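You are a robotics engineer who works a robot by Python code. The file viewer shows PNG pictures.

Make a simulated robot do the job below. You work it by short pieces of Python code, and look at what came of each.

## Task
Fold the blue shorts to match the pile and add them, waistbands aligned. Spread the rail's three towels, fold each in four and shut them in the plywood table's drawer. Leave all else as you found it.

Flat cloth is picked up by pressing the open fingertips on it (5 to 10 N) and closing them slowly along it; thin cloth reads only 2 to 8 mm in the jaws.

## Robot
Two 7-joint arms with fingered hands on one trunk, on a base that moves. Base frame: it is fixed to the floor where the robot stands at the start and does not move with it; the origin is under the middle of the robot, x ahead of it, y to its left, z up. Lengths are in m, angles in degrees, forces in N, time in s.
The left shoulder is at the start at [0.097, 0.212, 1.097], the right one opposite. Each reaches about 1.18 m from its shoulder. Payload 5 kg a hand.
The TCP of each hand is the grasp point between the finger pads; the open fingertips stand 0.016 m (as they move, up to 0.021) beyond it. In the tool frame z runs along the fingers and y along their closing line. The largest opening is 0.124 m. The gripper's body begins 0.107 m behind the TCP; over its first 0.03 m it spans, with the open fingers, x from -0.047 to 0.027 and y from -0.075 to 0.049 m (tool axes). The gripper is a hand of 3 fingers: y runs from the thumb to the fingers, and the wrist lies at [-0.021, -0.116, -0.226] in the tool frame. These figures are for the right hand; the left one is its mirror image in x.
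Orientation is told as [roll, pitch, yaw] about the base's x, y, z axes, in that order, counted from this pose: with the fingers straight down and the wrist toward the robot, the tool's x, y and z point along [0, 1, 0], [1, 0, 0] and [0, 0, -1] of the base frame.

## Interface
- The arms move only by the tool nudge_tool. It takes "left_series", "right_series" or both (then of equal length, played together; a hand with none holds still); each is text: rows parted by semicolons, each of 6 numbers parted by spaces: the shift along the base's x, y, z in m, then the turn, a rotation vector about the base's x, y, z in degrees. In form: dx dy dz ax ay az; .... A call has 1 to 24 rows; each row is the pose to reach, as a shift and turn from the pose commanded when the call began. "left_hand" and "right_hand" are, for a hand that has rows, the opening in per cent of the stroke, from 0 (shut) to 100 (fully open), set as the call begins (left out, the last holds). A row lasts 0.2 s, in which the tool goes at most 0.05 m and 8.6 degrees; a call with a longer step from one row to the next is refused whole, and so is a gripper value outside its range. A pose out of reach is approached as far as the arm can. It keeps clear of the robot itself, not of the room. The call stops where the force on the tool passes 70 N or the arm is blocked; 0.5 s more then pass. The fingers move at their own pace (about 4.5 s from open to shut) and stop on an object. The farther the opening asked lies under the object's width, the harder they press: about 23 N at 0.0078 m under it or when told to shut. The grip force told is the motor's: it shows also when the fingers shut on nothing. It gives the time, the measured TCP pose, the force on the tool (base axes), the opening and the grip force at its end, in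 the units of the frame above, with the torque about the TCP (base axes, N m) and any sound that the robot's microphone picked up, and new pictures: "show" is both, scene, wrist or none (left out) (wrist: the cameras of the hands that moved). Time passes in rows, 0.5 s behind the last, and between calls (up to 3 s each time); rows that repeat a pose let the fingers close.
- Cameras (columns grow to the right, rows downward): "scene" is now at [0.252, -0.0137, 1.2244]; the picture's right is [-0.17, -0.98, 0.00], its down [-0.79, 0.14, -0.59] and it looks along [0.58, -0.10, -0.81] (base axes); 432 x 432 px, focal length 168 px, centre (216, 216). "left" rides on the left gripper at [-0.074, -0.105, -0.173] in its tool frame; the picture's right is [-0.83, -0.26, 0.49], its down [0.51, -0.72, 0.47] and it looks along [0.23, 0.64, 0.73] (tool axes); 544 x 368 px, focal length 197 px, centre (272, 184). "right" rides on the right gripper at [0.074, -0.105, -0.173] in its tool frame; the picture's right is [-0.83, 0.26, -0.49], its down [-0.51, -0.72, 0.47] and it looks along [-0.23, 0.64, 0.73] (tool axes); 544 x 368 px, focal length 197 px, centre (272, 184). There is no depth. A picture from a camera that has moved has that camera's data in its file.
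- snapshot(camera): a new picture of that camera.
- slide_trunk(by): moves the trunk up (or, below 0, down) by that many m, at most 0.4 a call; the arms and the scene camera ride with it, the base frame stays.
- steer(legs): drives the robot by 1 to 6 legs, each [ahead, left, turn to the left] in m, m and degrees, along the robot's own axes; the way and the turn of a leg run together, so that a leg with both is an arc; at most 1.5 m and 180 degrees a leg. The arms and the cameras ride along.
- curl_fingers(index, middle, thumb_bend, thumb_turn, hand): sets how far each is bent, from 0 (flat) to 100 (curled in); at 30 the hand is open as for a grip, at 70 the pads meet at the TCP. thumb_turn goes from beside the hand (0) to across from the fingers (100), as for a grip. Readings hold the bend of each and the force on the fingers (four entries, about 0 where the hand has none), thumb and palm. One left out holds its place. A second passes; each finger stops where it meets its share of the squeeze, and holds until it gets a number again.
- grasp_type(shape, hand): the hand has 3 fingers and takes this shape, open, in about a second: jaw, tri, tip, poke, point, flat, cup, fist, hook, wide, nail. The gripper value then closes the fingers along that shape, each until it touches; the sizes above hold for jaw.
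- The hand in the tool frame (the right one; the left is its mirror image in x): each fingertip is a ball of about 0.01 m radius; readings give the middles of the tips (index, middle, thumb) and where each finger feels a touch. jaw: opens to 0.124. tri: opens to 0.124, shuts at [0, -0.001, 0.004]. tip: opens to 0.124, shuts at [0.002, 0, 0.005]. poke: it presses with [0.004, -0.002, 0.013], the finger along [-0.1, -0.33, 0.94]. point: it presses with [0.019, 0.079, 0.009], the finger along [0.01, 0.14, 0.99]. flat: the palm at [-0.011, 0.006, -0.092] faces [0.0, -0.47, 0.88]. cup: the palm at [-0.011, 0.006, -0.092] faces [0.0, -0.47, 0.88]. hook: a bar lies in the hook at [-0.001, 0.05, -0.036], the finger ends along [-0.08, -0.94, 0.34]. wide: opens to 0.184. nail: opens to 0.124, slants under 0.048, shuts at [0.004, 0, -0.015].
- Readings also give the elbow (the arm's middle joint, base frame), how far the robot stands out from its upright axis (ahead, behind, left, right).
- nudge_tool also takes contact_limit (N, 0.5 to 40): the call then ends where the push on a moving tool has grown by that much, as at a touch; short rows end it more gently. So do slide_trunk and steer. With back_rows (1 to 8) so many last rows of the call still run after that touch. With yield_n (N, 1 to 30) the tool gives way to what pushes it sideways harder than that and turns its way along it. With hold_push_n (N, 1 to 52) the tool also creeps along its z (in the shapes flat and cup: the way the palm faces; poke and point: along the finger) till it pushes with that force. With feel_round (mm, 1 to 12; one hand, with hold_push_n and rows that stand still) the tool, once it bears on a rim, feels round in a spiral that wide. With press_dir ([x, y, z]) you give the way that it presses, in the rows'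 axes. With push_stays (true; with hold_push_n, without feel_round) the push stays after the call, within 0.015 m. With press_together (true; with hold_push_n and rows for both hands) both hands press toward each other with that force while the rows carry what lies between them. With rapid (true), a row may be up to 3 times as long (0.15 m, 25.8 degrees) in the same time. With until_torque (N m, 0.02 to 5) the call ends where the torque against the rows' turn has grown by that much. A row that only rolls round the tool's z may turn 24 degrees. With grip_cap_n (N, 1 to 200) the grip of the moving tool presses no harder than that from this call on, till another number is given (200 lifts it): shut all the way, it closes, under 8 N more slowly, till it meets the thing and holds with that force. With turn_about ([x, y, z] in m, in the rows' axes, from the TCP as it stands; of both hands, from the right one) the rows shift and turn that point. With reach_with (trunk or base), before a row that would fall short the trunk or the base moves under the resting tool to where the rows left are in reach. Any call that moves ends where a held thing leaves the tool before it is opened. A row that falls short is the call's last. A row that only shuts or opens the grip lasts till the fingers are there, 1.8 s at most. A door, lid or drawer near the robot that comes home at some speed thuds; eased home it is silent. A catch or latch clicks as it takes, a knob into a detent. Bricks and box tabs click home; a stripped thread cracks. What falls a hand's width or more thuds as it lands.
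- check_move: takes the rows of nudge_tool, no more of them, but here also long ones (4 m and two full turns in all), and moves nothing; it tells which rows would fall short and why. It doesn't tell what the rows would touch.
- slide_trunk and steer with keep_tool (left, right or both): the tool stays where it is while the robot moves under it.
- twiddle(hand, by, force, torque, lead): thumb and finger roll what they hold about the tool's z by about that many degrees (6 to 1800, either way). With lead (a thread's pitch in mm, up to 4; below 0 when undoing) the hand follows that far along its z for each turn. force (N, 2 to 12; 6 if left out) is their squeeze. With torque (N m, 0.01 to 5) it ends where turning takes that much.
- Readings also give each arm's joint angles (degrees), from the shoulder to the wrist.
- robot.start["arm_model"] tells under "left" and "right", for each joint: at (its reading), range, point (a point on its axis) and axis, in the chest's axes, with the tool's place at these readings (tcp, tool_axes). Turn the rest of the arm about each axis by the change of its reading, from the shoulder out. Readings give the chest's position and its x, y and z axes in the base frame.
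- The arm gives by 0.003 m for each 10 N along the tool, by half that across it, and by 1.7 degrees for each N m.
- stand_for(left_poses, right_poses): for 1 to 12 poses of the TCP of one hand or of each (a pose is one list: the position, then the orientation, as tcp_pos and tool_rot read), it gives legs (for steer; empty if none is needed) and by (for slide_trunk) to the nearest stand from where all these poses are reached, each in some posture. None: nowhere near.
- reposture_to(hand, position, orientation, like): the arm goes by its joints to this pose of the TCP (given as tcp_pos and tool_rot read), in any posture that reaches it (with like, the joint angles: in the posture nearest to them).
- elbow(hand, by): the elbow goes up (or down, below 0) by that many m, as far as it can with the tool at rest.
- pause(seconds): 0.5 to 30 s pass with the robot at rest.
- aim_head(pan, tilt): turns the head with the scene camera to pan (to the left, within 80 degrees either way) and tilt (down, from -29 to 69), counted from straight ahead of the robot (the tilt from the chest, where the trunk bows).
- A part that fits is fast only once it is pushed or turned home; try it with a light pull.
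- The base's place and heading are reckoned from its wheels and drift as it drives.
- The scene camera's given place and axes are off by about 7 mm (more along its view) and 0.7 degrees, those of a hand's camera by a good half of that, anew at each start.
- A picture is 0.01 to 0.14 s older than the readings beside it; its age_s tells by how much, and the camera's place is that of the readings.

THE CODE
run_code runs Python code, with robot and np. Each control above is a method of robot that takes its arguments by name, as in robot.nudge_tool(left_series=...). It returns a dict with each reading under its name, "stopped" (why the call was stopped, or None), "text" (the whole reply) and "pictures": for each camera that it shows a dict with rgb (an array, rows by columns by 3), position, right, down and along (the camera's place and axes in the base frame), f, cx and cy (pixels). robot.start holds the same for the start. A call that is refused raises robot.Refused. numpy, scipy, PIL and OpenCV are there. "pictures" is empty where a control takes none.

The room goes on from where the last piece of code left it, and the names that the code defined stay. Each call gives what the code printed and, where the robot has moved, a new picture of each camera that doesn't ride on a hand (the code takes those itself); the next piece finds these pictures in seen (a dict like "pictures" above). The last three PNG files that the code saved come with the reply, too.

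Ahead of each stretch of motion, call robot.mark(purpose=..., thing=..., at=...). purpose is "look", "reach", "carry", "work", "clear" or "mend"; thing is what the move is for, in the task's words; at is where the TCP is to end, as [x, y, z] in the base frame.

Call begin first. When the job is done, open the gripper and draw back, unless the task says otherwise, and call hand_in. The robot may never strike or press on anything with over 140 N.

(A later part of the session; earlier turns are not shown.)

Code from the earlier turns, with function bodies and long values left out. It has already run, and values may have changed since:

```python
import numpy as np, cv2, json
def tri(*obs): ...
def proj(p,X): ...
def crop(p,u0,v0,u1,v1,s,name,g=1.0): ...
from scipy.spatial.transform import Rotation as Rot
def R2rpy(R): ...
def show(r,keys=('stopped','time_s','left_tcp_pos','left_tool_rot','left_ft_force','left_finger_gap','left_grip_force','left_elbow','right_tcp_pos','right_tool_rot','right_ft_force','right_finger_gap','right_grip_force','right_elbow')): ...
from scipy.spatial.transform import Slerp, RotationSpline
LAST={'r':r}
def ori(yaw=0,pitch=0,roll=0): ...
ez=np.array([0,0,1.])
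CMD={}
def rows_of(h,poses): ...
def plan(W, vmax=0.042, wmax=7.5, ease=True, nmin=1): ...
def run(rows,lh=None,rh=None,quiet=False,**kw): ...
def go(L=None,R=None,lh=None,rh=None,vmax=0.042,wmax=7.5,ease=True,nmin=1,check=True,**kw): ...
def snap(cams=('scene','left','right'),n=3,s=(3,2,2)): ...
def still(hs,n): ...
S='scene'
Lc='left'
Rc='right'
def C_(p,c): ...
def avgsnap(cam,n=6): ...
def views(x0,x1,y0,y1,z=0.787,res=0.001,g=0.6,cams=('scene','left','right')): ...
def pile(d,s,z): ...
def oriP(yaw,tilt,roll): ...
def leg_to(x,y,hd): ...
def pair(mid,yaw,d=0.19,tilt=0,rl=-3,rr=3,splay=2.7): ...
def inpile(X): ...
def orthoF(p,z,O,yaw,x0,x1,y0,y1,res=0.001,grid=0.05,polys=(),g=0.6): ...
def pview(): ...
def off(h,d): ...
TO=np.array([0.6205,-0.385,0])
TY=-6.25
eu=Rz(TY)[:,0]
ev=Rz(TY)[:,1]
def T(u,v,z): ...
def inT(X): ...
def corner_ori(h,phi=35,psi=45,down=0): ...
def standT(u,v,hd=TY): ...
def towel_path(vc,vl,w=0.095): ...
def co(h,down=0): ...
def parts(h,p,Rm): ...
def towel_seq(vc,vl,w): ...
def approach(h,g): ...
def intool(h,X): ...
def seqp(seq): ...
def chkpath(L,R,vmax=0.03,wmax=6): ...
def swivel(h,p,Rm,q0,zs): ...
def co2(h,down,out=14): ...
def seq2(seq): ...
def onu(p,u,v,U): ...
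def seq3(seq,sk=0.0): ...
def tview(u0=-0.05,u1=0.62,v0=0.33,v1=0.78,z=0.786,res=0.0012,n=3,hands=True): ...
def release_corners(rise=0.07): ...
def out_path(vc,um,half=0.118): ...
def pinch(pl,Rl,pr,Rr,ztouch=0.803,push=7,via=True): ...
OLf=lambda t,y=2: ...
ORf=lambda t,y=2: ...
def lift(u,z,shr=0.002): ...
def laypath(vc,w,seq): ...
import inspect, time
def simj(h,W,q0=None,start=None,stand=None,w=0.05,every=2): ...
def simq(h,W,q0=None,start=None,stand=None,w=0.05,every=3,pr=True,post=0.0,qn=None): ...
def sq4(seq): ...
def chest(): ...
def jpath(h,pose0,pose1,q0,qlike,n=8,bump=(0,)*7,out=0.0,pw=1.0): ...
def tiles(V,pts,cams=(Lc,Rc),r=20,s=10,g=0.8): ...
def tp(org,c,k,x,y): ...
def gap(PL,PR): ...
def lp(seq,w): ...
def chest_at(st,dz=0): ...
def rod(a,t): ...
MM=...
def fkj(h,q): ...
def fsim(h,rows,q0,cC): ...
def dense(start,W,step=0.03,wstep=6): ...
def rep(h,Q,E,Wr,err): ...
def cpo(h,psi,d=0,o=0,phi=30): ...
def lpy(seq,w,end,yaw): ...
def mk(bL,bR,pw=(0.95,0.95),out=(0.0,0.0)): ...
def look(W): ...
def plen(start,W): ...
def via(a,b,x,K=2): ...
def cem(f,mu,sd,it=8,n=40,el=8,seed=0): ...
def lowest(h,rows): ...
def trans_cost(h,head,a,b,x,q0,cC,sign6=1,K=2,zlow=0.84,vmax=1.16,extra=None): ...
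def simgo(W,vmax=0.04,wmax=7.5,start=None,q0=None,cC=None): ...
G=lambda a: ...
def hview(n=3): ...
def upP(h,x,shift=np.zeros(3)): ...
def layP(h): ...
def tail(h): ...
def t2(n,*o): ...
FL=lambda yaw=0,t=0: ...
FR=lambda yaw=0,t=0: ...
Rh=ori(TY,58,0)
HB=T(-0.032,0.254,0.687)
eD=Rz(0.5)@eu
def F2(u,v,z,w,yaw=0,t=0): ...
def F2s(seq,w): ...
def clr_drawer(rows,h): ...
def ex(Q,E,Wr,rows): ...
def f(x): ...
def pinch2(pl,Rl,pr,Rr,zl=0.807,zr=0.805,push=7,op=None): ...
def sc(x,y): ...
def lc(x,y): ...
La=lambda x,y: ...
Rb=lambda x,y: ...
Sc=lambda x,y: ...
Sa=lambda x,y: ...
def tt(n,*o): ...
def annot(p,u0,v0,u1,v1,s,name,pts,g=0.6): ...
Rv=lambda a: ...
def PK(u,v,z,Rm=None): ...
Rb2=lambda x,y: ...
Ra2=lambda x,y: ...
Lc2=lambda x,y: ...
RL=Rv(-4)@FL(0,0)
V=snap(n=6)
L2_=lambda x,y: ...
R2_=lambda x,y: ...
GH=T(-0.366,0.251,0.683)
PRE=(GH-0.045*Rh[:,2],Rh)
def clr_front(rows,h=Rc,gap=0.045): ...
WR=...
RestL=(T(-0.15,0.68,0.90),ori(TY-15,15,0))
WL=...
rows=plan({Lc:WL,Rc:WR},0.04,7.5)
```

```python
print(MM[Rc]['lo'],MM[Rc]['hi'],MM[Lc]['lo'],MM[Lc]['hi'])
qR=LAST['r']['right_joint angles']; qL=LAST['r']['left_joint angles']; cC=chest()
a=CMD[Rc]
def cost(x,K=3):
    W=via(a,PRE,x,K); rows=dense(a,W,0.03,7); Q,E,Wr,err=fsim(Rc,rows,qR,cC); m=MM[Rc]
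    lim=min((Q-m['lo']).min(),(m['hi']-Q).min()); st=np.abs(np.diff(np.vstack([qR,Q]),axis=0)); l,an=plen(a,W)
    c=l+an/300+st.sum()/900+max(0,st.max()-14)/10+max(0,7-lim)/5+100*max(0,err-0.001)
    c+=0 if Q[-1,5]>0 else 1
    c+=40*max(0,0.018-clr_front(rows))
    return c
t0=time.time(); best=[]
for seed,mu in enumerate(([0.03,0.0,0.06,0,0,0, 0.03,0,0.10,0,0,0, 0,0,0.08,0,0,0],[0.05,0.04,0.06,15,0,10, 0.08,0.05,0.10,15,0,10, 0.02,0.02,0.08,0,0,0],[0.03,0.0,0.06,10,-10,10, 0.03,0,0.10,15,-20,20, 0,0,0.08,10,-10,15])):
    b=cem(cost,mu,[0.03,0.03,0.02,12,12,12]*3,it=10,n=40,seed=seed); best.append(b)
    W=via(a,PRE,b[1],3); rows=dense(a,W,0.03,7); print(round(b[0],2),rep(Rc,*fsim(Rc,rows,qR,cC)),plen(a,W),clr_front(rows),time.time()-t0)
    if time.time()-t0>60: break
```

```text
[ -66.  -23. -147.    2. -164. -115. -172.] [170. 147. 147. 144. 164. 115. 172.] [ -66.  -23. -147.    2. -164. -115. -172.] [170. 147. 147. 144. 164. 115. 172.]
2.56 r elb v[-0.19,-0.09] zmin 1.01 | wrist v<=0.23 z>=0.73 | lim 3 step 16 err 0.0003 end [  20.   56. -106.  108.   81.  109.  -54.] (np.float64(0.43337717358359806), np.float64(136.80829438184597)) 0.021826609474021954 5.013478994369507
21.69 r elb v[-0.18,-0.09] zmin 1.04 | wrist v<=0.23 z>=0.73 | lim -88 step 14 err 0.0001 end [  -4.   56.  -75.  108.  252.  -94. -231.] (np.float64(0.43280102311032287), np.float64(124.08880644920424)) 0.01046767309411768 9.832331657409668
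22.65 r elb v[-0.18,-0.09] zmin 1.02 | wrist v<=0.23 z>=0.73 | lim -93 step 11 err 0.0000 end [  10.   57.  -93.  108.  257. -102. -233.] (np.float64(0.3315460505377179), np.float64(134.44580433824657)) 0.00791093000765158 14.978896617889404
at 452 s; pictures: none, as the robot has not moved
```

```python
b=best[0]
for s_ in (1,2,3):
    b2=cem(cost,b[1],np.array([0.02,0.02,0.012,8,8,8]*3)/s_**0.5,it=12,n=50,seed=10+s_)
    if b2[0]<b[0]: b=b2
    W=via(a,PRE,b[1],3); rows=dense(a,W,0.03,7); print(round(b[0],2),rep(Rc,*fsim(Rc,rows,qR,cC)),plen(a,W),clr_front(rows))
WR=W
for p,Rm in WR: print(inT(p).round(3),np.round(R2rpy(Rm),0))
simgo({Rc:WR},0.03,7)
for RestL in ((T(-0.03,0.55,0.90),ori(TY-45,10,0)),(T(0.0,0.58,0.90),ori(TY-35,15,0)),(T(-0.05,0.50,0.88),ori(TY-60,10,0))):
    p0,R0_=CMD[Lc]; sl=Slerp([0,1],Rot.from_matrix([R0_,RestL[1]]))
    WL=[(T(-0.095,0.23,0.825),sl(0.1).as_matrix()),(T(-0.08,0.33,0.87),sl(0.4).as_matrix()),((T(-0.08,0.33,0.89)+RestL[0])/2,sl(0.7).as_matrix()),RestL]
    print(chkpath(WL,WR)); simgo({Lc:WL},0.04)
```

```text
2.18 r elb v[-0.19,-0.08] zmin 1.01 | wrist v<=0.23 z>=0.73 | lim 4 step 13 err 0.0010 end [  25.   55. -112.  108.   82.  111.  -55.] (np.float64(0.4408572498773006), np.float64(141.30267102404582)) 0.021598005061130302
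1.97 r elb v[-0.19,-0.09] zmin 1.01 | wrist v<=0.23 z>=0.73 | lim 4 step 12 err 0.0002 end [  20.   56. -106.  108.   80.  108.  -54.] (np.float64(0.44501967383487745), np.float64(132.21035273022557)) 0.017114061104167255
1.8 r elb v[-0.19,-0.09] zmin 1.01 | wrist v<=0.23 z>=0.73 | lim 6 step 14 err 0.0006 end [  21.   56. -108.  108.   81.  109.  -54.] (np.float64(0.4744030857884953), np.float64(127.22608119273765)) 0.016454773001576616
[-0.234  0.177  0.779] [-6. -5. 67.]
[-0.282  0.325  0.808] [ -6. -23.  62.]
[-0.403  0.227  0.795] [-40. -33.  51.]
[-0.404  0.251  0.707] [ -0. -58.  -6.]
r elb v[-0.19,-0.08] zmin 1.01 | wrist v<=0.23 z>=0.73 | lim 4 step 30 err 0.0037 end [  24.   56. -111.  108.   82.  111.  -55.] elb [-0.52 -0.08  1.01] low 0.659
every row is in reach
l elb v[0.74,1.09] zmin 1.06 | wrist v<=0.67 z>=1.01 | lim 14 step 7 err 0.0003 end [ 71.  55. -76. 130.  35. -49.  38.] elb [-0.29  1.09  1.12] low 0.776
every row is in reach
l elb v[0.74,1.10] zmin 1.06 | wrist v<=0.70 z>=1.01 | lim 14 step 8 err 0.0003 end [ 65.  57. -72. 130.  23. -49.  48.] elb [-0.31  1.1   1.11] low 0.776
every row is in reach
l elb v[0.74,1.06] zmin 1.06 | wrist v<=0.64 z>=1.01 | lim 18 step 6 err 0.0004 end [ 73.  50. -80. 126.  45. -43.  21.] elb [-0.26  1.06  1.11] low 0.775
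at 452 s; pictures: scene
```

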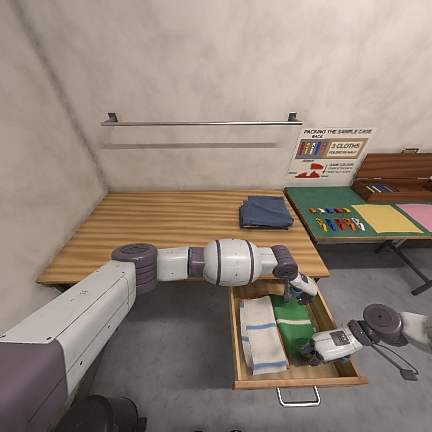

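```python
fd=np.array([-0.1,-0.33,0.94]); fd/=np.linalg.norm(fd)
hp=np.array([(0.074,-0.105,-0.173),(0.004,0.012,-0.018),(0.007,0.03,-0.04),(-0.016,0.035,-0.045),(-0.016,0.01,-0.04),(0.018,-0.005,-0.043),(0.012,-0.035,-0.05),(0,-0.05,-0.075),(-0.003,0.03,-0.08),(-0.005,-0.01,-0.12),(-0.021,-0.116,-0.226)]); hr=np.array([0.03,0.012,0.018,0.02,0.015,0.012,0.018,0.025,0.03,0.045,0.07])
tipP=np.array([0.0034,0.0034,0.0053])
def clr_poke(rows,op,tip=True):
    pts=np.vstack([hp,tipP]) if tip else hp; rad=np.r_[hr,0.011] if tip else hr
    P=np.array([p+pts@Rm.T for p,Rm in rows]).reshape(-1,3); X=np.c_[(P-TO)@eu,(P-TO)@ev,P[:,2]]; rad=np.tile(rad,len(rows)); f=0.003-op; m=9
    for lo,hi in (((f,0.04,0.62),(f+0.018,0.46,0.752)),((f,0.055,0.62),(f+0.4,0.07,0.746)),((f+0.02,0.07,0.62),(f+0.4,0.43,0.69)),((f-0.042,0.18,0.68),(f,0.315,0.693)),((-0.009,0,0.75),(0.7,1.27,0.782))):
        d=np.linalg.norm(np.maximum(0,np.maximum(np.array(lo)-X,X-np.array(hi))),axis=1)-rad; m=min(m,d.min())
    return m
def Rpush(y): return Rot.from_rotvec(y[0]*eu+y[1]*ev+y[2]*ez,degrees=True).as_matrix()@Rv(-52)@FR(0,15)
def TP(u,v,z,Rm): return (T(u,v,z)-Rm@tipP,Rm)   # tip centre
def build(x):
    Rm=Rpush(x[12:15]); v=0.24+x[15]; pre=TP(-0.366,v,0.722,Rm)
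    return via(a,pre,x[:12],2),[TP(u,v+0.003*(u+0.366)/0.36,0.722,Rm) for u in np.linspace(-0.35,-0.007,12)]
def cost2(x,pr=False):
    W,PU=build(x); rows=dense(a,W,0.03,7); Q,E,Wr,err=fsim(Rc,rows+PU,qR,cC); m=MM[Rc]
    lim=min((Q-m['lo']).min(),(m['hi']-Q).min()); st=np.abs(np.diff(np.vstack([qR,Q]),axis=0)); l,an=plen(a,W)
    ang=np.degrees(np.arccos((W[-1][1]@fd)@eu)); c1=clr_poke(rows,0.34); c2=clr_poke(PU[-1:],0,False)
    c=l+an/200+st.sum()/900+max(0,st.max()-10)/10+max(0,12-lim)/5+100*max(0,err-0.001)+max(0,ang-36)/20+40*max(0,0.016-c1)+60*max(0,0.012-c2)+abs(x[15]-0.005)*2
    if pr: print(rep(Rc,Q,E,Wr,err),'len',round(l,3),round(an),'ang',round(ang),'clr',round(c1,3),round(c2,3))
    return c
for seed in range(3):
    b=cem(cost2,[0.015,0,0.065,0,0,0,-0.02,0,0.06,0,0,0,0,0,0,0],[0.015,0.015,0.015,7,7,7]*2+[15,8,15,0.02],it=14,n=40,seed=seed); print(round(b[0],2),b[1][12:].round(3)); cost2(b[1],True)
    if seed==0 or b[0]<bb[0]: bb=b
WR,PU=build(bb[1])
for p,Rm in WR: print(inT(p).round(3),np.round(R2rpy(Rm),0))
print('finger dir',[round(WR[-1][1]@fd@e,2) for e in (eu,ev,ez)],'push in tool',(WR[-1][1].T@eu).round(2))
```

```text
2.62 [-26.073  -5.472  37.621  -0.007]
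r elb v[-0.19,-0.13] zmin 1.18 | wrist v<=0.09 z>=0.93 | lim 12 step 10 err 0.0003 end [  75.   66.  -93.  101.  120.  -39. -156.] len 0.222 78 ang 35 clr 0.017 -0.014
2.28 [-22.714   1.988  21.251  -0.011]
r elb v[-0.19,-0.14] zmin 1.18 | wrist v<=0.09 z>=0.93 | lim 10 step 9 err 0.0005 end [  74.   68.  -95.  104.  118.  -28. -139.] len 0.213 71 ang 35 clr 0.016 -0.004
2.22 [-24.568   1.995  27.033  -0.031]
r elb v[-0.19,-0.14] zmin 1.19 | wrist v<=0.07 z>=0.94 | lim 12 step 9 err 0.0003 end [  76.   68.  -95.  102.  120.  -34. -144.] len 0.185 68 ang 36 clr 0.016 -0.008
[-0.296  0.19   0.789] [-4. -5. 92.]
[-0.362  0.195  0.78 ] [-18.  -7. 113.]
[-0.365  0.207  0.729] [-39.  12. 123.]
finger dir [np.float64(0.81), np.float64(0.07), np.float64(-0.59)] push in tool [-0.52 -0.62  0.58]
at 452 s; pictures: none, as the robot has not moved
```

```python
def build(x):
    Rm=Rpush(x[12:15]); v=0.15+x[15]; z=0.692; pre=TP(-0.368,v,z,Rm)
    return via(a,pre,x[:12],2),[TP(u,v+0.003*(u+0.368)/0.36,z,Rm) for u in np.linspace(-0.35,-0.007,12)]
for seed in range(3):
    b=cem(cost2,[0.015,0,0.075,0,0,0,-0.02,0,0.075,0,0,0,-10,0,10,0],[0.015,0.015,0.015,7,7,7]*2+[12,8,12,0.01],it=14,n=40,seed=seed); print(round(b[0],2),b[1][12:].round(3)); cost2(b[1],True)
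    if seed==0 or b[0]<bb[0]: bb=b
WR,PU=build(bb[1])
for p,Rm in WR: print(inT(p).round(3),np.round(R2rpy(Rm),0))
print('finger dir',[round(WR[-1][1]@fd@e,2) for e in (eu,ev,ez)],'push in tool',(WR[-1][1].T@eu).round(2))
```

```text
2.8 [-33.123   1.301  30.817  -0.005]
r elb v[-0.19,-0.14] zmin 1.19 | wrist v<=0.04 z>=0.92 | lim 11 step 10 err 0.0004 end [  75.   69.  -95.   98.  113.  -38. -147.] len 0.227 71 ang 35 clr 0.016 -0.017
2.12 [-29.555   5.203  18.572  -0.005]
r elb v[-0.19,-0.15] zmin 1.18 | wrist v<=0.04 z>=0.92 | lim 12 step 10 err 0.0002 end [  70.   71.  -91.  100.  111.  -31. -135.] len 0.224 62 ang 37 clr 0.016 -0.007
2.84 [-26.375  13.35   12.002  -0.007]
r elb v[-0.19,-0.15] zmin 1.19 | wrist v<=0.04 z>=0.92 | lim 11 step 8 err 0.0004 end [  75.   70.  -96.   99.  113.  -30. -124.] len 0.221 53 ang 45 clr 0.012 -0.008
[-0.297  0.16   0.797] [-11.  -6.  92.]
[-0.36   0.147  0.78 ] [-24.   1. 109.]
[-0.367  0.143  0.699] [-35.  16. 115.]
finger dir [np.float64(0.8), np.float64(-0.11), np.float64(-0.59)] push in tool [-0.61 -0.5   0.61]
at 452 s; pictures: none, as the robot has not moved
```

```python
def Rgrip(b,pit=58): return ori(TY,pit,0)@Rot.from_rotvec([0,b,0],degrees=True).as_matrix()
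for b_ in (-25,25): print(b_,[round(Rgrip(b_)[:,2]@e,2) for e in (eu,ev,ez)])
```

```text
-25 [np.float64(0.77), np.float64(-0.42), np.float64(-0.48)]
25 [np.float64(0.77), np.float64(0.42), np.float64(-0.48)]
at 452 s; pictures: none, as the robot has not moved
```

```python
BAR=T(-0.373,0.249,0.686); cc,CC=cC
def fkw(q):
    x,B,_,_=fkj(Rc,np.array(q,float)); return (CC@x+cc,CC@B)
def splrows(W,vm=0.03,wm=7): return plan({Rc:W},vm,wm)[Rc]
def build(x,K=3):
    Rm=Rgrip(x[18],x[19]); G=BAR+0.004*Rm[:,2]; pre=(G-0.042*Rm[:,2],Rm)
    return via(a,pre,x[:18],K),[(G+eD*d,Rm) for d in np.linspace(0,0.34,9)]
def cost3(x,pr=False):
    W,PU=build(x); rows=splrows(W); Q,E,Wr,err=fsim(Rc,rows+PU,qR,cC); m=MM[Rc]
    lim=min((Q-m['lo']).min(),(m['hi']-Q).min()); st=np.abs(np.diff(np.vstack([qR,Q]),axis=0)); l,an=plen(a,W); c1=clr_front(rows[:-2])
    c=2*l+an/300+st.sum()/900+max(0,st[:len(rows)].max()-16)/10+max(0,10-lim)/5+100*max(0,err-0.001)+40*max(0,0.018-c1)+max(0,abs(x[18])-24)/10+max(0,50-x[19])/10+max(0,x[19]-62)/10
    c+=0 if Q[-1,5]>0 else 1
    if pr: print(rep(Rc,Q,E,Wr,err),Q[len(rows)].round(),'len',round(l,3),round(an),'clr',round(c1,3),len(rows))
    return c
# seed from a joint-space line
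Rm=Rgrip(20,55); pre=(BAR-0.038*Rm[:,2],Rm)
qe=fsim(Rc,dense((PRE[0],PRE[1]),[pre]),[21,56,-108,108,81,109,-54],cC)[0][-1]; print(qe.round())
sl=Slerp([0,1],Rot.from_matrix([a[1],Rm])); mu=[]
for k,dz_ in zip((1,2,3),(0.06,0.09,0.07)):
    s_=k/4; p,B=fkw(np.array(qR)*(1-s_)+qe*s_); lin=a[0]+(pre[0]-a[0])*s_
    rv=Rot.from_matrix(B@sl(s_).as_matrix().T).as_rotvec(degrees=True); print(inT(p).round(3),rv.round())
    mu+=[(p-lin)@eu*0.5,(p-lin)@ev*0.5,dz_,rv@eu,rv@ev,rv[2]]
mu+=[20,55]; t0=time.time()
for seed in range(3):
    b=cem(cost3,mu,[0.02,0.02,0.015,9,9,9]*3+[4,3],it=14,n=40,seed=seed); print(round(b[0],2),b[1][18:].round(1),time.time()-t0); cost3(b[1],True)
    if seed==0 or b[0]<bb[0]: bb=b
WR,PU=build(bb[1])
for p,Rm in WR: print(inT(p).round(3),np.round(R2rpy(Rm),0))
```

```text
[  27.   63. -113.  107.   74.   98.  -34.]
[-0.27   0.175  0.624] [-19.   4.  -4.]
[-0.281  0.188  0.586] [-24.   7.  -7.]
[-0.322  0.218  0.617] [-16.   6.  -7.]
2.83 [18.9 56.3] 11.095355987548828
r elb v[-0.19,-0.09] zmin 1.04 | wrist v<=0.16 z>=0.70 | lim 8 step 21 err 0.0008 end [  53.   56. -103.   96.   94.   72.  -24.] [  31.   60. -113.  104.   77.   98.  -35.] len 0.276 112 clr 0.01 21
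2.71 [18.5 55.4] 21.86455798149109
r elb v[-0.19,-0.08] zmin 1.04 | wrist v<=0.16 z>=0.71 | lim 7 step 12 err 0.0001 end [  58.   56. -110.   96.   98.   75.  -25.] [  36.   59. -121.  105.   80.  101.  -36.] len 0.268 125 clr 0.005 18
2.85 [19.  56.4] 31.186511039733887
r elb v[-0.19,-0.09] zmin 1.04 | wrist v<=0.16 z>=0.70 | lim 7 step 16 err 0.0003 end [ 50.  57. -98.  95.  92.  70. -24.] [  27.   60. -109.  104.   76.   96.  -34.] len 0.231 118 clr 0.001 18
[-0.291  0.168  0.778] [ 5. -5. 60.]
[-0.285  0.187  0.794] [-31. -17.  50.]
[-0.349  0.251  0.789] [ -9. -34.  29.]
[-0.403  0.237  0.706] [ 18. -55.  -6.]
at 452 s; pictures: none, as the robot has not moved
```

```python
def clr_t(rows):
    return min(clr_front([x],Rc,max(0.03,0.072-0.0125*0.2*i)) for i,x in enumerate(rows))
def cost3(x,pr=False):
    W,PU=build(x); rows=splrows(W); Q,E,Wr,err=fsim(Rc,rows+PU[::4],qR,cC); m=MM[Rc]
    lim=min((Q-m['lo']).min(),(m['hi']-Q).min()); st=np.abs(np.diff(np.vstack([qR,Q]),axis=0)); l,an=plen(a,W); c1=clr_t(rows[2:-1])
    c=1.5*l+an/300+st.sum()/900+max(0,st[:len(rows)].max()-16)/10+max(0,7-lim)/5+100*max(0,err-0.001)+120*max(0,0.016-c1)+max(0,abs(x[18])-24)/10+max(0,50-x[19])/10+max(0,x[19]-62)/10
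    c+=0 if Q[-1,5]>0 else 1
    if pr: print(rep(Rc,Q,E,Wr,err),Q[len(rows)].round(),'len',round(l,3),round(an),'clr',round(c1,3),len(rows),'step',st[:len(rows)].max().round())
    return c
t0=time.time(); b=(cost3(bb[1]),bb[1].copy()); b[1][[2,8,14]]+=0.01
for s_ in (1,2,3):
    b2=cem(cost3,b[1],np.array([0.018,0.018,0.012,7,7,7]*3+[3,2])/s_**0.7,it=14,n=45,seed=20+s_)
    if b2[0]<b[0] or s_==1: b=b2
    print(round(b[0],2),b[1][18:].round(1),round(time.time()-t0)); cost3(b[1],True)
WR,PU=build(b[1]); xb=b[1]
for p,Rm in WR: print(inT(p).round(3),np.round(R2rpy(Rm),0))
rows=splrows(WR); Q,E,Wr,err=fsim(Rc,rows,qR,cC)
for i,(x,q) in enumerate(zip(rows,Q)): print(inT(x[0]).round(3),q.round(),round(clr_front([x],Rc,max(0.03,0.072-0.0025*i)),3))
```

```text
1.54 [18.2 55.6] 11
r elb v[-0.19,-0.08] zmin 1.04 | wrist v<=0.16 z>=0.71 | lim 7 step 13 err 0.0003 end [  57.   56. -108.   96.   97.   74.  -25.] [  34.   59. -119.  104.   80.  100.  -36.] len 0.324 128 clr 0.018 21 step 11.0
1.54 [18.  55.5] 22
r elb v[-0.19,-0.09] zmin 1.04 | wrist v<=0.16 z>=0.71 | lim 7 step 13 err 0.0004 end [  56.   56. -107.   96.   97.   73.  -26.] [  33.   59. -117.  105.   80.  100.  -36.] len 0.325 125 clr 0.019 21 step 10.0
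1.5 [18.8 56.2] 32
r elb v[-0.19,-0.08] zmin 1.04 | wrist v<=0.16 z>=0.70 | lim 7 step 13 err 0.0002 end [  58.   55. -111.   96.   97.   76.  -24.] [  36.   58. -121.  104.   80.  101.  -35.] len 0.307 122 clr 0.017 21 step 11.0
[-0.287  0.18   0.8  ] [ 9. -4. 68.]
[-0.283  0.166  0.805] [-29. -17.  49.]
[-0.366  0.237  0.809] [ -1. -42.  20.]
[-0.403  0.237  0.706] [ 19. -56.  -6.]
[-0.28   0.18   0.747] [ 67.  86. -99. 119. 126. -34. -93.] 0.02
[-0.284  0.18   0.782] [ 69.  90. -98. 124. 121. -32. -82.] 0.017
[-0.286  0.18   0.8  ] [ 69.  93. -98. 128. 115. -30. -71.] 0.029
[-0.286  0.179  0.801] [ 68.  95. -99. 130. 112. -22. -71.] 0.03
[-0.286  0.178  0.802] [  67.   97. -101.  133.  109.  -14.  -72.] 0.029
[-0.285  0.175  0.803] [  65.   99. -102.  134.  106.   -5.  -72.] 0.029
[-0.285  0.172  0.804] [  60.   99. -102.  136.  105.    5.  -75.] 0.028
[-0.284  0.169  0.804] [  58.   99. -104.  136.  103.   14.  -78.] 0.027
[-0.284  0.167  0.804] [  57.   99. -108.  137.  102.   24.  -80.] 0.026
[-0.283  0.166  0.805] [  56.   97. -111.  137.  100.   34.  -82.] 0.026
[-0.286  0.168  0.806] [  55.   96. -113.  136.   95.   40.  -76.] 0.024
[-0.296  0.179  0.806] [  54.   95. -115.  135.   90.   45.  -68.] 0.02
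[-0.312  0.196  0.807] [  52.   92. -117.  135.   86.   51.  -63.] 0.019
[-0.331  0.214  0.808] [  50.   90. -119.  134.   83.   57.  -59.] 0.021
[-0.349  0.229  0.808] [  48.   87. -122.  133.   80.   64.  -55.] 0.031
[-0.364  0.237  0.809] [  46.   84. -123.  131.   78.   71.  -50.] 0.042
[-0.375  0.237  0.803] [  44.   80. -124.  128.   76.   78.  -47.] 0.046
[-0.384  0.238  0.781] [  41.   75. -124.  123.   75.   87.  -45.] 0.039
[-0.393  0.237  0.748] [  38.   68. -124.  116.   75.   95.  -41.] 0.02
[-0.4    0.237  0.721] [  36.   63. -123.  109.   76.  101.  -38.] 0.023
[-0.403  0.237  0.706] [  34.   61. -122.  106.   77.  104.  -36.] 0.027
at 452 s; pictures: none, as the robot has not moved
```

```python
RestL=(T(-0.03,0.55,0.90),ori(TY-45,10,0))
p0,R0_=CMD[Lc]; sl=Slerp([0,1],Rot.from_matrix([R0_,RestL[1]]))
WL=[(T(-0.095,0.22,0.825),sl(0.1).as_matrix()),(T(-0.085,0.32,0.872),sl(0.38).as_matrix()),(T(-0.055,0.44,0.895),sl(0.7).as_matrix()),RestL]
rR=splrows(WR); n=len(rR)
rL=plan({Lc:WL},0.03,7)[Lc]; print(len(rL),n)
if len(rL)>n: rL=plan({Lc:WL},0.04,7)[Lc]
rL=rL+[rL[-1]]*(n-len(rL))
q=robot.check_move(left_series=rows_of(Lc,rL),right_series=rows_of(Rc,rR)); print(q['text'][:600])
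if 'every row is in reach' in q['text']:
    robot.mark(purpose='reach',thing="plywood table's drawer",at=list(WR[-1][0]))
    r=robot.grasp_type(shape='jaw',hand='right'); LAST['r']=r; show(r)
    r=run({Lc:rL,Rc:rR},lh=100,rh=26)
    print(r['right_joint angles'])
    V=snap(n=4)
    crop(V[S],222,268,380,432,6,'a.png',0.7)
```

```text
15 21
every row is in reach
left fingertips at the last pose, as now bent (base frame): [[0.66, 0.141, 0.898], [0.678, 0.155, 0.898], [0.635, 0.184, 0.891]]
right fingertips at the last pose, as now bent (base frame): [[0.249, -0.1, 0.706], [0.2, -0.131, 0.731], [0.201, -0.109, 0.73]]
stopped=None | time_s=452.7 | Ltcp_pos=[0.5519, -0.1862, 0.7592] | Ltool_rot=[-2.0, 3.3, -96.3] | Lft_force=[-0.5, -0.2, -0.2] | Lfinger_gap=0.0288 | Lgrip_force=0.1 | Lelbow=[0.5809, 0.351, 1.0539] | Rtcp_pos=[0.3653, -0.1757, 0.7279] | Rtool_rot=[7.2, -10.1, 82.6] | Rft_force=[-0.2, -0.2, 0.1] | Rfinger_gap=0.1128 | Rgrip_force=0.1 | Relbow=[0.1391, -0.5129, 1.2401]
stopped=None | time_s=457.5 | Ltcp_pos=[0.6504, 0.1654, 0.8992] | Ltool_rot=[0.0, -10.0, -51.1] | Lft_force=[0.5, -0.2, -0.4] | Lfinger_gap=0.1192 | Lgrip_force=0.1 | Lelbow=[0.4519, 0.7248, 1.1161] | Rtcp_pos=[0.2463, -0.1051, 0.7067] | Rtool_rot=[19.1, -56.4, -6.2] | Rft_force=[0.1, -0.2, -0.1] | Rfinger_gap=0.0304 | Rgrip_force=0.0 | Relbow=[0.1058, -0.4458, 1.0568]
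>> ["left joints allow a turn about the tool's z of: [230.0, -80.0]", "right joints allow a turn about the tool's z of: [210.0, -120.0]"]
[28.3, 62.3, -114.3, 105.9, 74.4, 100.3, -35.3]
at 458 s; pictures: scene, l.png, r.png, a.png
```

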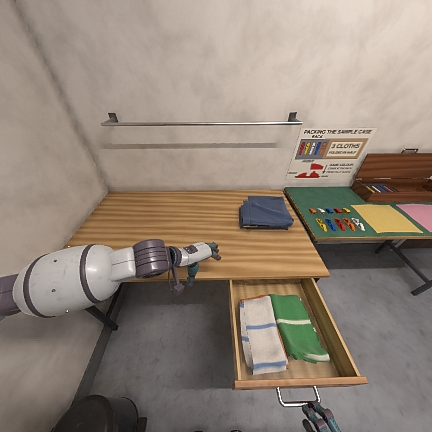

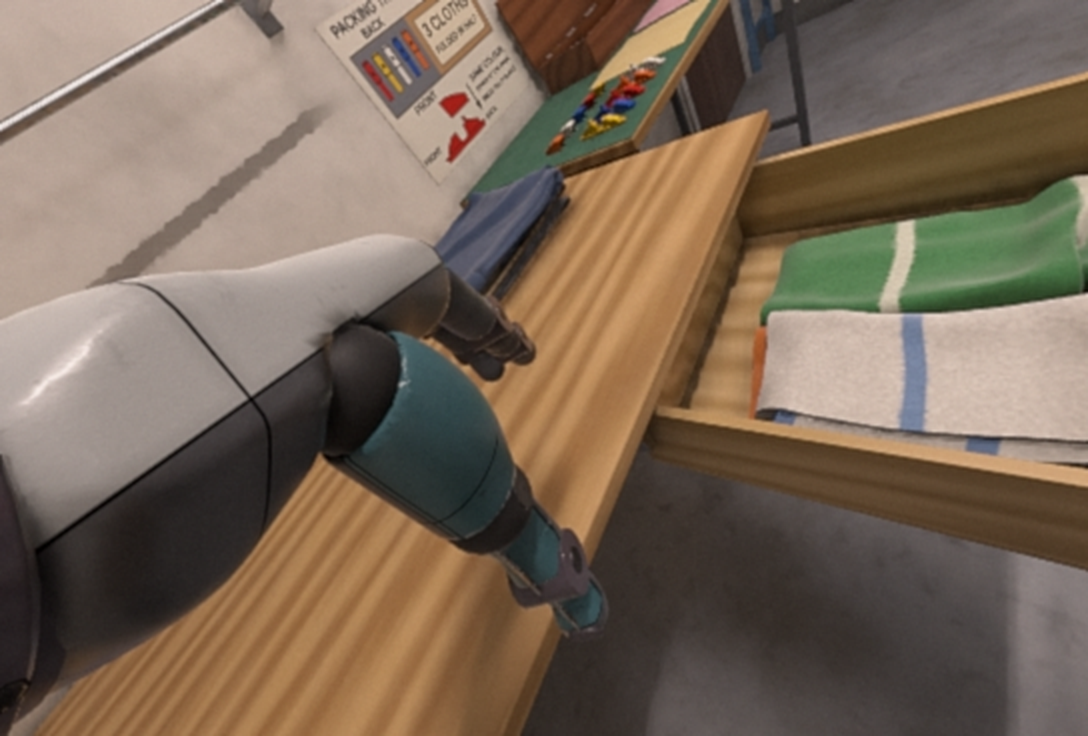

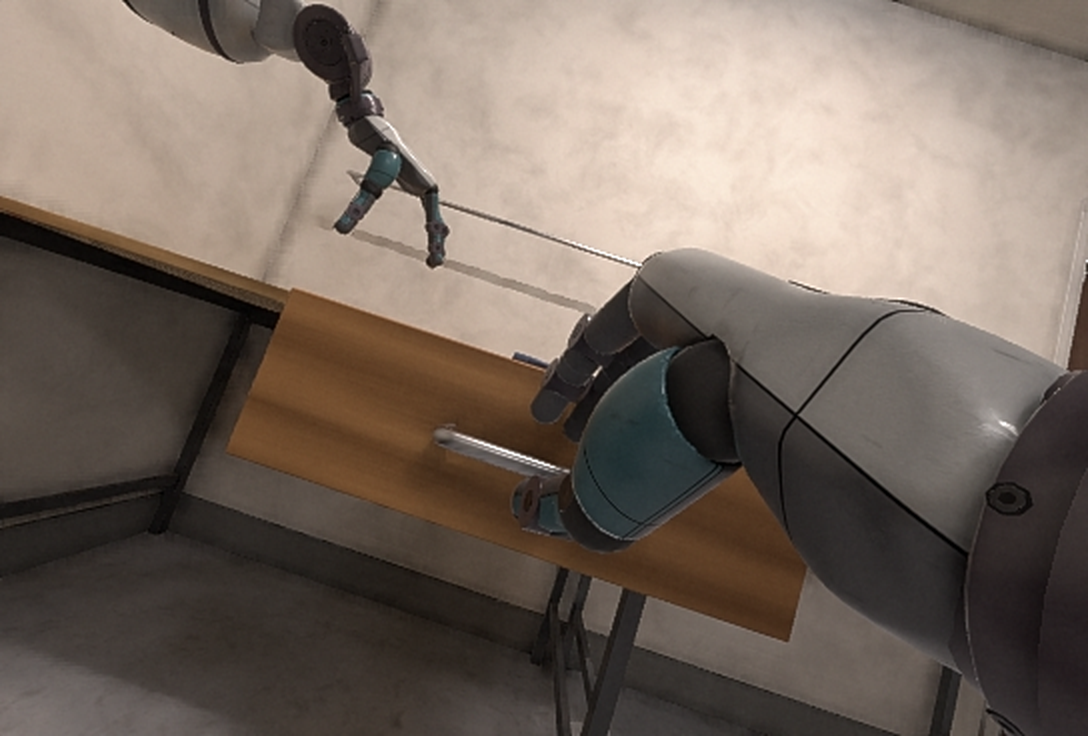

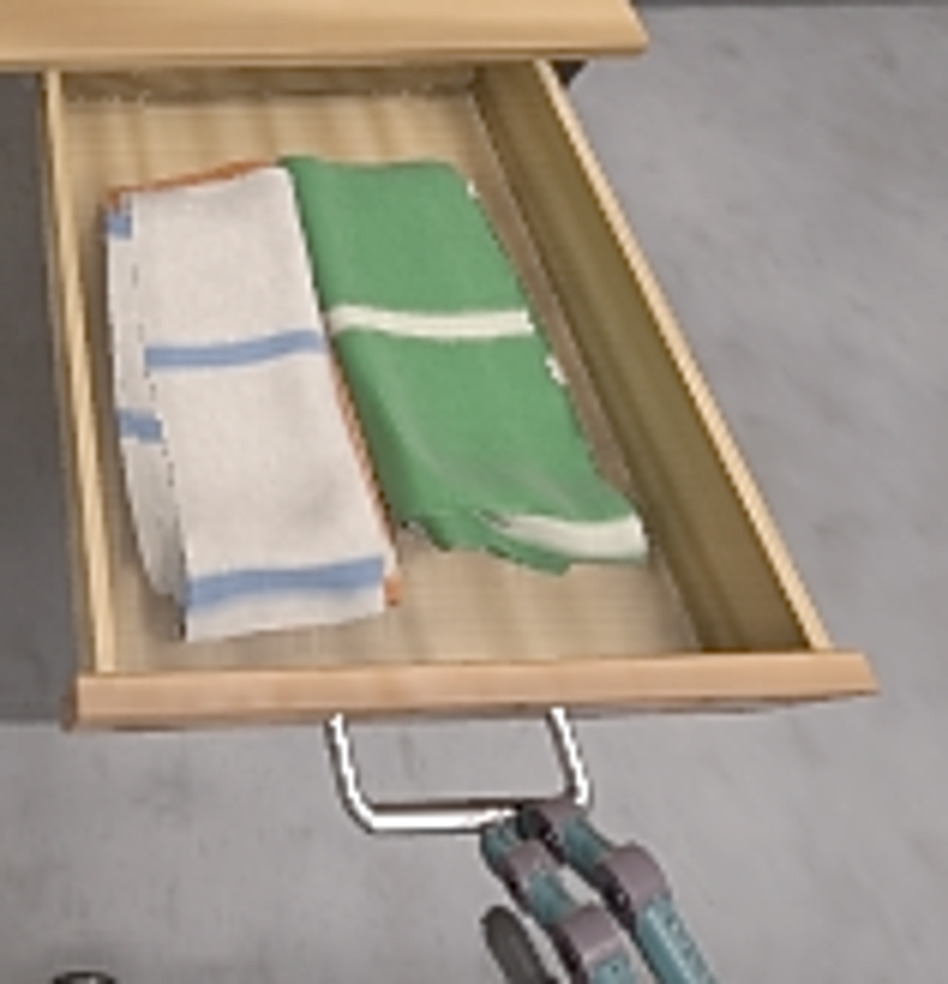

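```python
X,e=tri((V[Rc],445/2,437/2),(V[S],222+368/6,268+818/6)); print('left corner',inT(X).round(3),e)
print('bar in right cam',proj(V[Rc],BAR+0.03*ev)*2,proj(V[Rc],BAR)*2,'scene',(proj(V[S],BAR)-[222,268])*6)
G,Rm=PU[0]
robot.mark(purpose='reach',thing="plywood table's drawer",at=list(G))
p0=CMD[Rc][0]
r=run({Rc:[(p0+(G-p0)*s_,Rm) for s_ in (0.25,0.55,0.8,1.0)]},contact_limit=6)
if not r['stopped']:
    r=run(still([Rc],3),rh=0,grip_cap_n=20)
    print(r['right_fingertips'],r['right_finger forces'])
V=snap(cams=(Rc,),n=2)
```

```text
left corner [-0.375  0.3    0.69 ] [0.001, 0.001]
bar in right cam [476.8598 454.655 ] [522.8098 470.5112] scene [461.4404 812.5252]
stopped=None | time_s=459.6 | Ltcp_pos=[0.6499, 0.1654, 0.8994] | Ltool_rot=[0.0, -10.0, -51.1] | Lft_force=[0.5, -0.3, -0.5] | Lfinger_gap=0.1192 | Lgrip_force=0.0 | Lelbow=[0.4531, 0.7241, 1.1159] | Rtcp_pos=[0.2788, -0.0959, 0.685] | Rtool_rot=[18.8, -56.5, -6.2] | Rft_force=[-5.5, 0.2, 1.7] | Rfinger_gap=0.0304 | Rgrip_force=0.0 | Relbow=[0.1161, -0.436, 1.0409]
>> ["right joints allow a turn about the tool's z of: [210.0, -120.0]"]
stopped=None | time_s=462.2 | Ltcp_pos=[0.6508, 0.1652, 0.899] | Ltool_rot=[0.0, -9.9, -51.1] | Lft_force=[0.5, -0.4, -0.5] | Lfinger_gap=0.1192 | Lgrip_force=0.1 | Lelbow=[0.4528, 0.725, 1.116] | Rtcp_pos=[0.2819, -0.096, 0.6834] | Rtool_rot=[18.8, -56.2, -6.3] | Rft_force=[1.3, 0.3, -0.2] | Rfinger_gap=0.0008 | Rgrip_force=19.8 | Relbow=[0.1171, -0.4359, 1.0411]
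>> ["right joints allow a turn about the tool's z of: [210.0, -120.0]"]
[[0.0076, 0.0123, 0.0044], [-0.0145, 0.0035, 0.0025], [-0.0002, -0.0068, 0.002]] [7.3, 0.1, 0.0, 0.0, 11.1, 0.0]
at 462 s; pictures: scene, r.png
```

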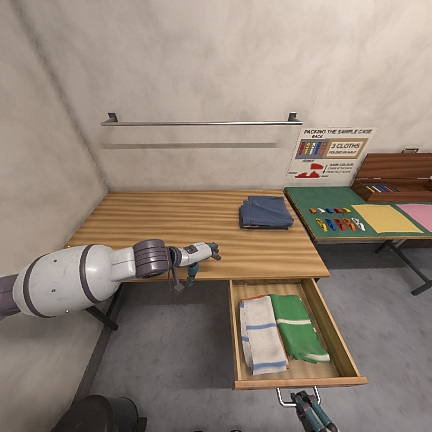

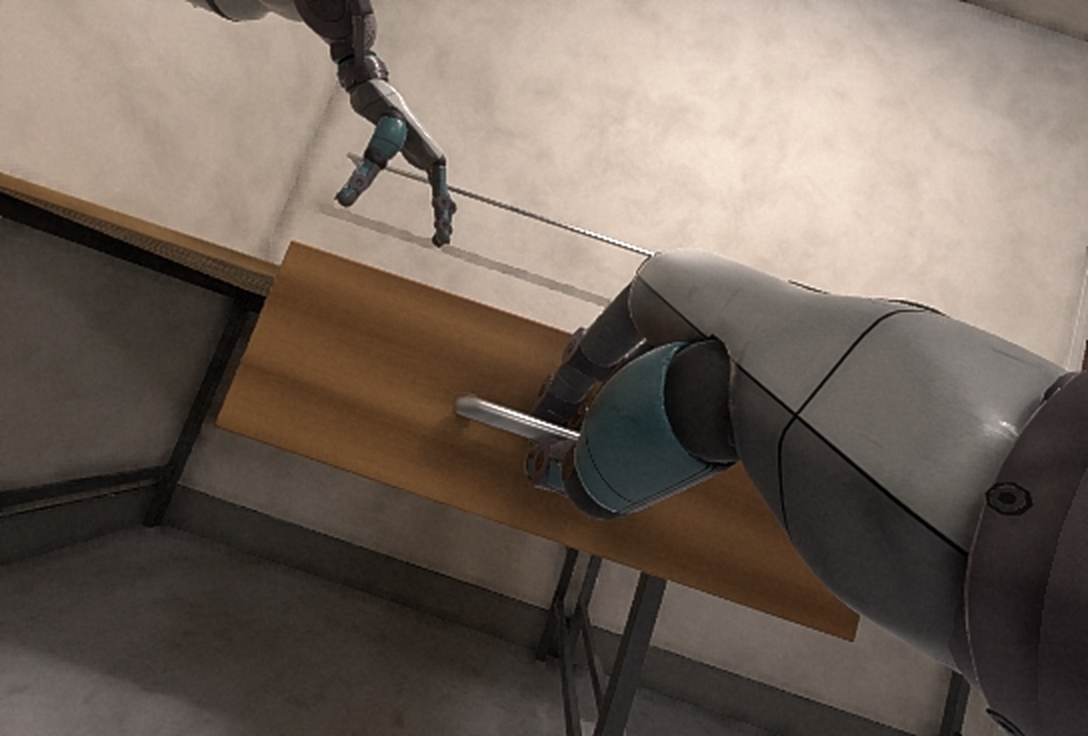

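```python
p0,Rm=CMD[Rc]
robot.mark(purpose='work',thing="plywood table's drawer",at=list(p0+eD*0.342))
n=16; s_=np.arange(1,n+1)/n; d=0.318*(0.7*(3*s_**2-2*s_**3)+0.3*s_)
r=run({Rc:[(p0+eD*x,Rm) for x in d]},yield_n=8)
print(inT(np.array(r['right_tcp_pos'])),r['right_fingertips'])
if not r['stopped']:
    p1,R1_=CMD[Rc]
    r=run({Rc:[(p1+eD*x,R1_) for x in np.arange(0.004,0.0441,0.004)]},contact_limit=14)
    print(inT(np.array(r['right_tcp_pos'])),r['right_fingertips']); print(r['text'])
V=snap(n=3)
```

```text
stopped=None | time_s=465.8 | Ltcp_pos=[0.6503, 0.1653, 0.8993] | Ltool_rot=[0.0, -10.0, -51.1] | Lft_force=[0.5, -0.4, -0.5] | Lfinger_gap=0.1192 | Lgrip_force=0.0 | Lelbow=[0.4529, 0.724, 1.116] | Rtcp_pos=[0.5927, -0.1274, 0.6822] | Rtool_rot=[18.7, -56.4, -6.3] | Rft_force=[-10.3, 1.1, 0.1] | Rfinger_gap=0.0008 | Rgrip_force=19.9 | Relbow=[0.2039, -0.432, 1.0438]
>> ["right joints allow a turn about the tool's z of: [110.0, -320.0]"]
[-0.0557  0.253   0.6822] [[0.009, 0.0072, 0.0025], [-0.0146, 0.0012, 0.0018], [0.0003, -0.0062, 0.0017]]
stopped=None | time_s=468.4 | Ltcp_pos=[0.649, 0.1652, 0.8999] | Ltool_rot=[0.0, -10.0, -51.1] | Lft_force=[0.5, -0.3, -0.6] | Lfinger_gap=0.1192 | Lgrip_force=0.0 | Lelbow=[0.4529, 0.724, 1.116] | Rtcp_pos=[0.6316, -0.1315, 0.6831] | Rtool_rot=[18.5, -56.8, -6.4] | Rft_force=[-22.3, 2.7, -0.2] | Rfinger_gap=0.0008 | Rgrip_force=19.6 | Relbow=[0.2209, -0.426, 1.04]
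>> ["right joints allow a turn about the tool's z of: [110.0, -320.0]", 'heard: thud']
[-0.0166  0.2532  0.6831] [[0.009, 0.0072, 0.0026], [-0.0151, -0.0012, 0.0007], [0.0, -0.0071, 0.002]]
time_s: 468.4
left_tcp_pos: [0.649, 0.1652, 0.8999]
left_tool_rot: [0.0, -10.0, -51.1]
left_ft_force: [0.5, -0.3, -0.6]
left_ft_torque: [0.01, 0.04, -0.04]
left_finger_gap: 0.1192
left_grip_force: 0.0
left_shape: jaw
left_bend: [31.0, 30.0, 13.0, 97.0]
left_finger forces: [0.1, 0.0, 0.0, 0.0, 0.0, 0.0]
left_fingertips: [[-0.0086, 0.0688, 0.0049], [0.0169, 0.0727, 0.0048], [-0.0004, -0.0726, 0.003]]
left_joint angles: [69.9, 54.4, -74.8, 130.1, 34.8, -49.9, 37.1]
left_elbow: [0.4529, 0.724, 1.116]
right_tcp_pos: [0.6316, -0.1315, 0.6831]
right_tool_rot: [18.5, -56.8, -6.4]
right_ft_force: [-22.3, 2.7, -0.2]
right_ft_torque: [-0.17, -0.55, -0.24]
right_finger_gap: 0.0008
right_grip_force: 19.6
right_shape: jaw
right_bend: [71.0, 73.0, 71.0, 100.0]
right_finger forces: [0.1, 15.3, 0.1, 0.0, 21.3, 0.1]
right_fingertips: [[0.009, 0.0072, 0.0026], [-0.0151, -0.0012, 0.0007], [0.0, -0.0071, 0.002]]
right_touch: [-, [-0.0188, 0.0228, 0.0], [0.0014, -0.0035, -0.0068]]
right_joint angles: [47.3, 55.9, -93.8, 94.3, 91.4, 67.9, -24.5]
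right_elbow: [0.2209, -0.426, 1.04]
right joints allow a turn about the tool's z of: [110.0, -320.0]
trunk travel left (down, up): [-0.494, 0.069]
robot x, y, heading: [0.0998, 0.1761, -6.3]
stands out: [0.62, 0.26, 0.66, 0.67]
chest position: [0.1319, 0.1751, 1.3141]
chest axes: [[0.9327, -0.1011, -0.3461], [0.1078, 0.9942, 0.0001], [0.344, -0.0374, 0.9382]]
head pan, tilt: [0.1, 42.0]
heard: thud
at 468 s; pictures: scene, s.png, l.png, r.png
```

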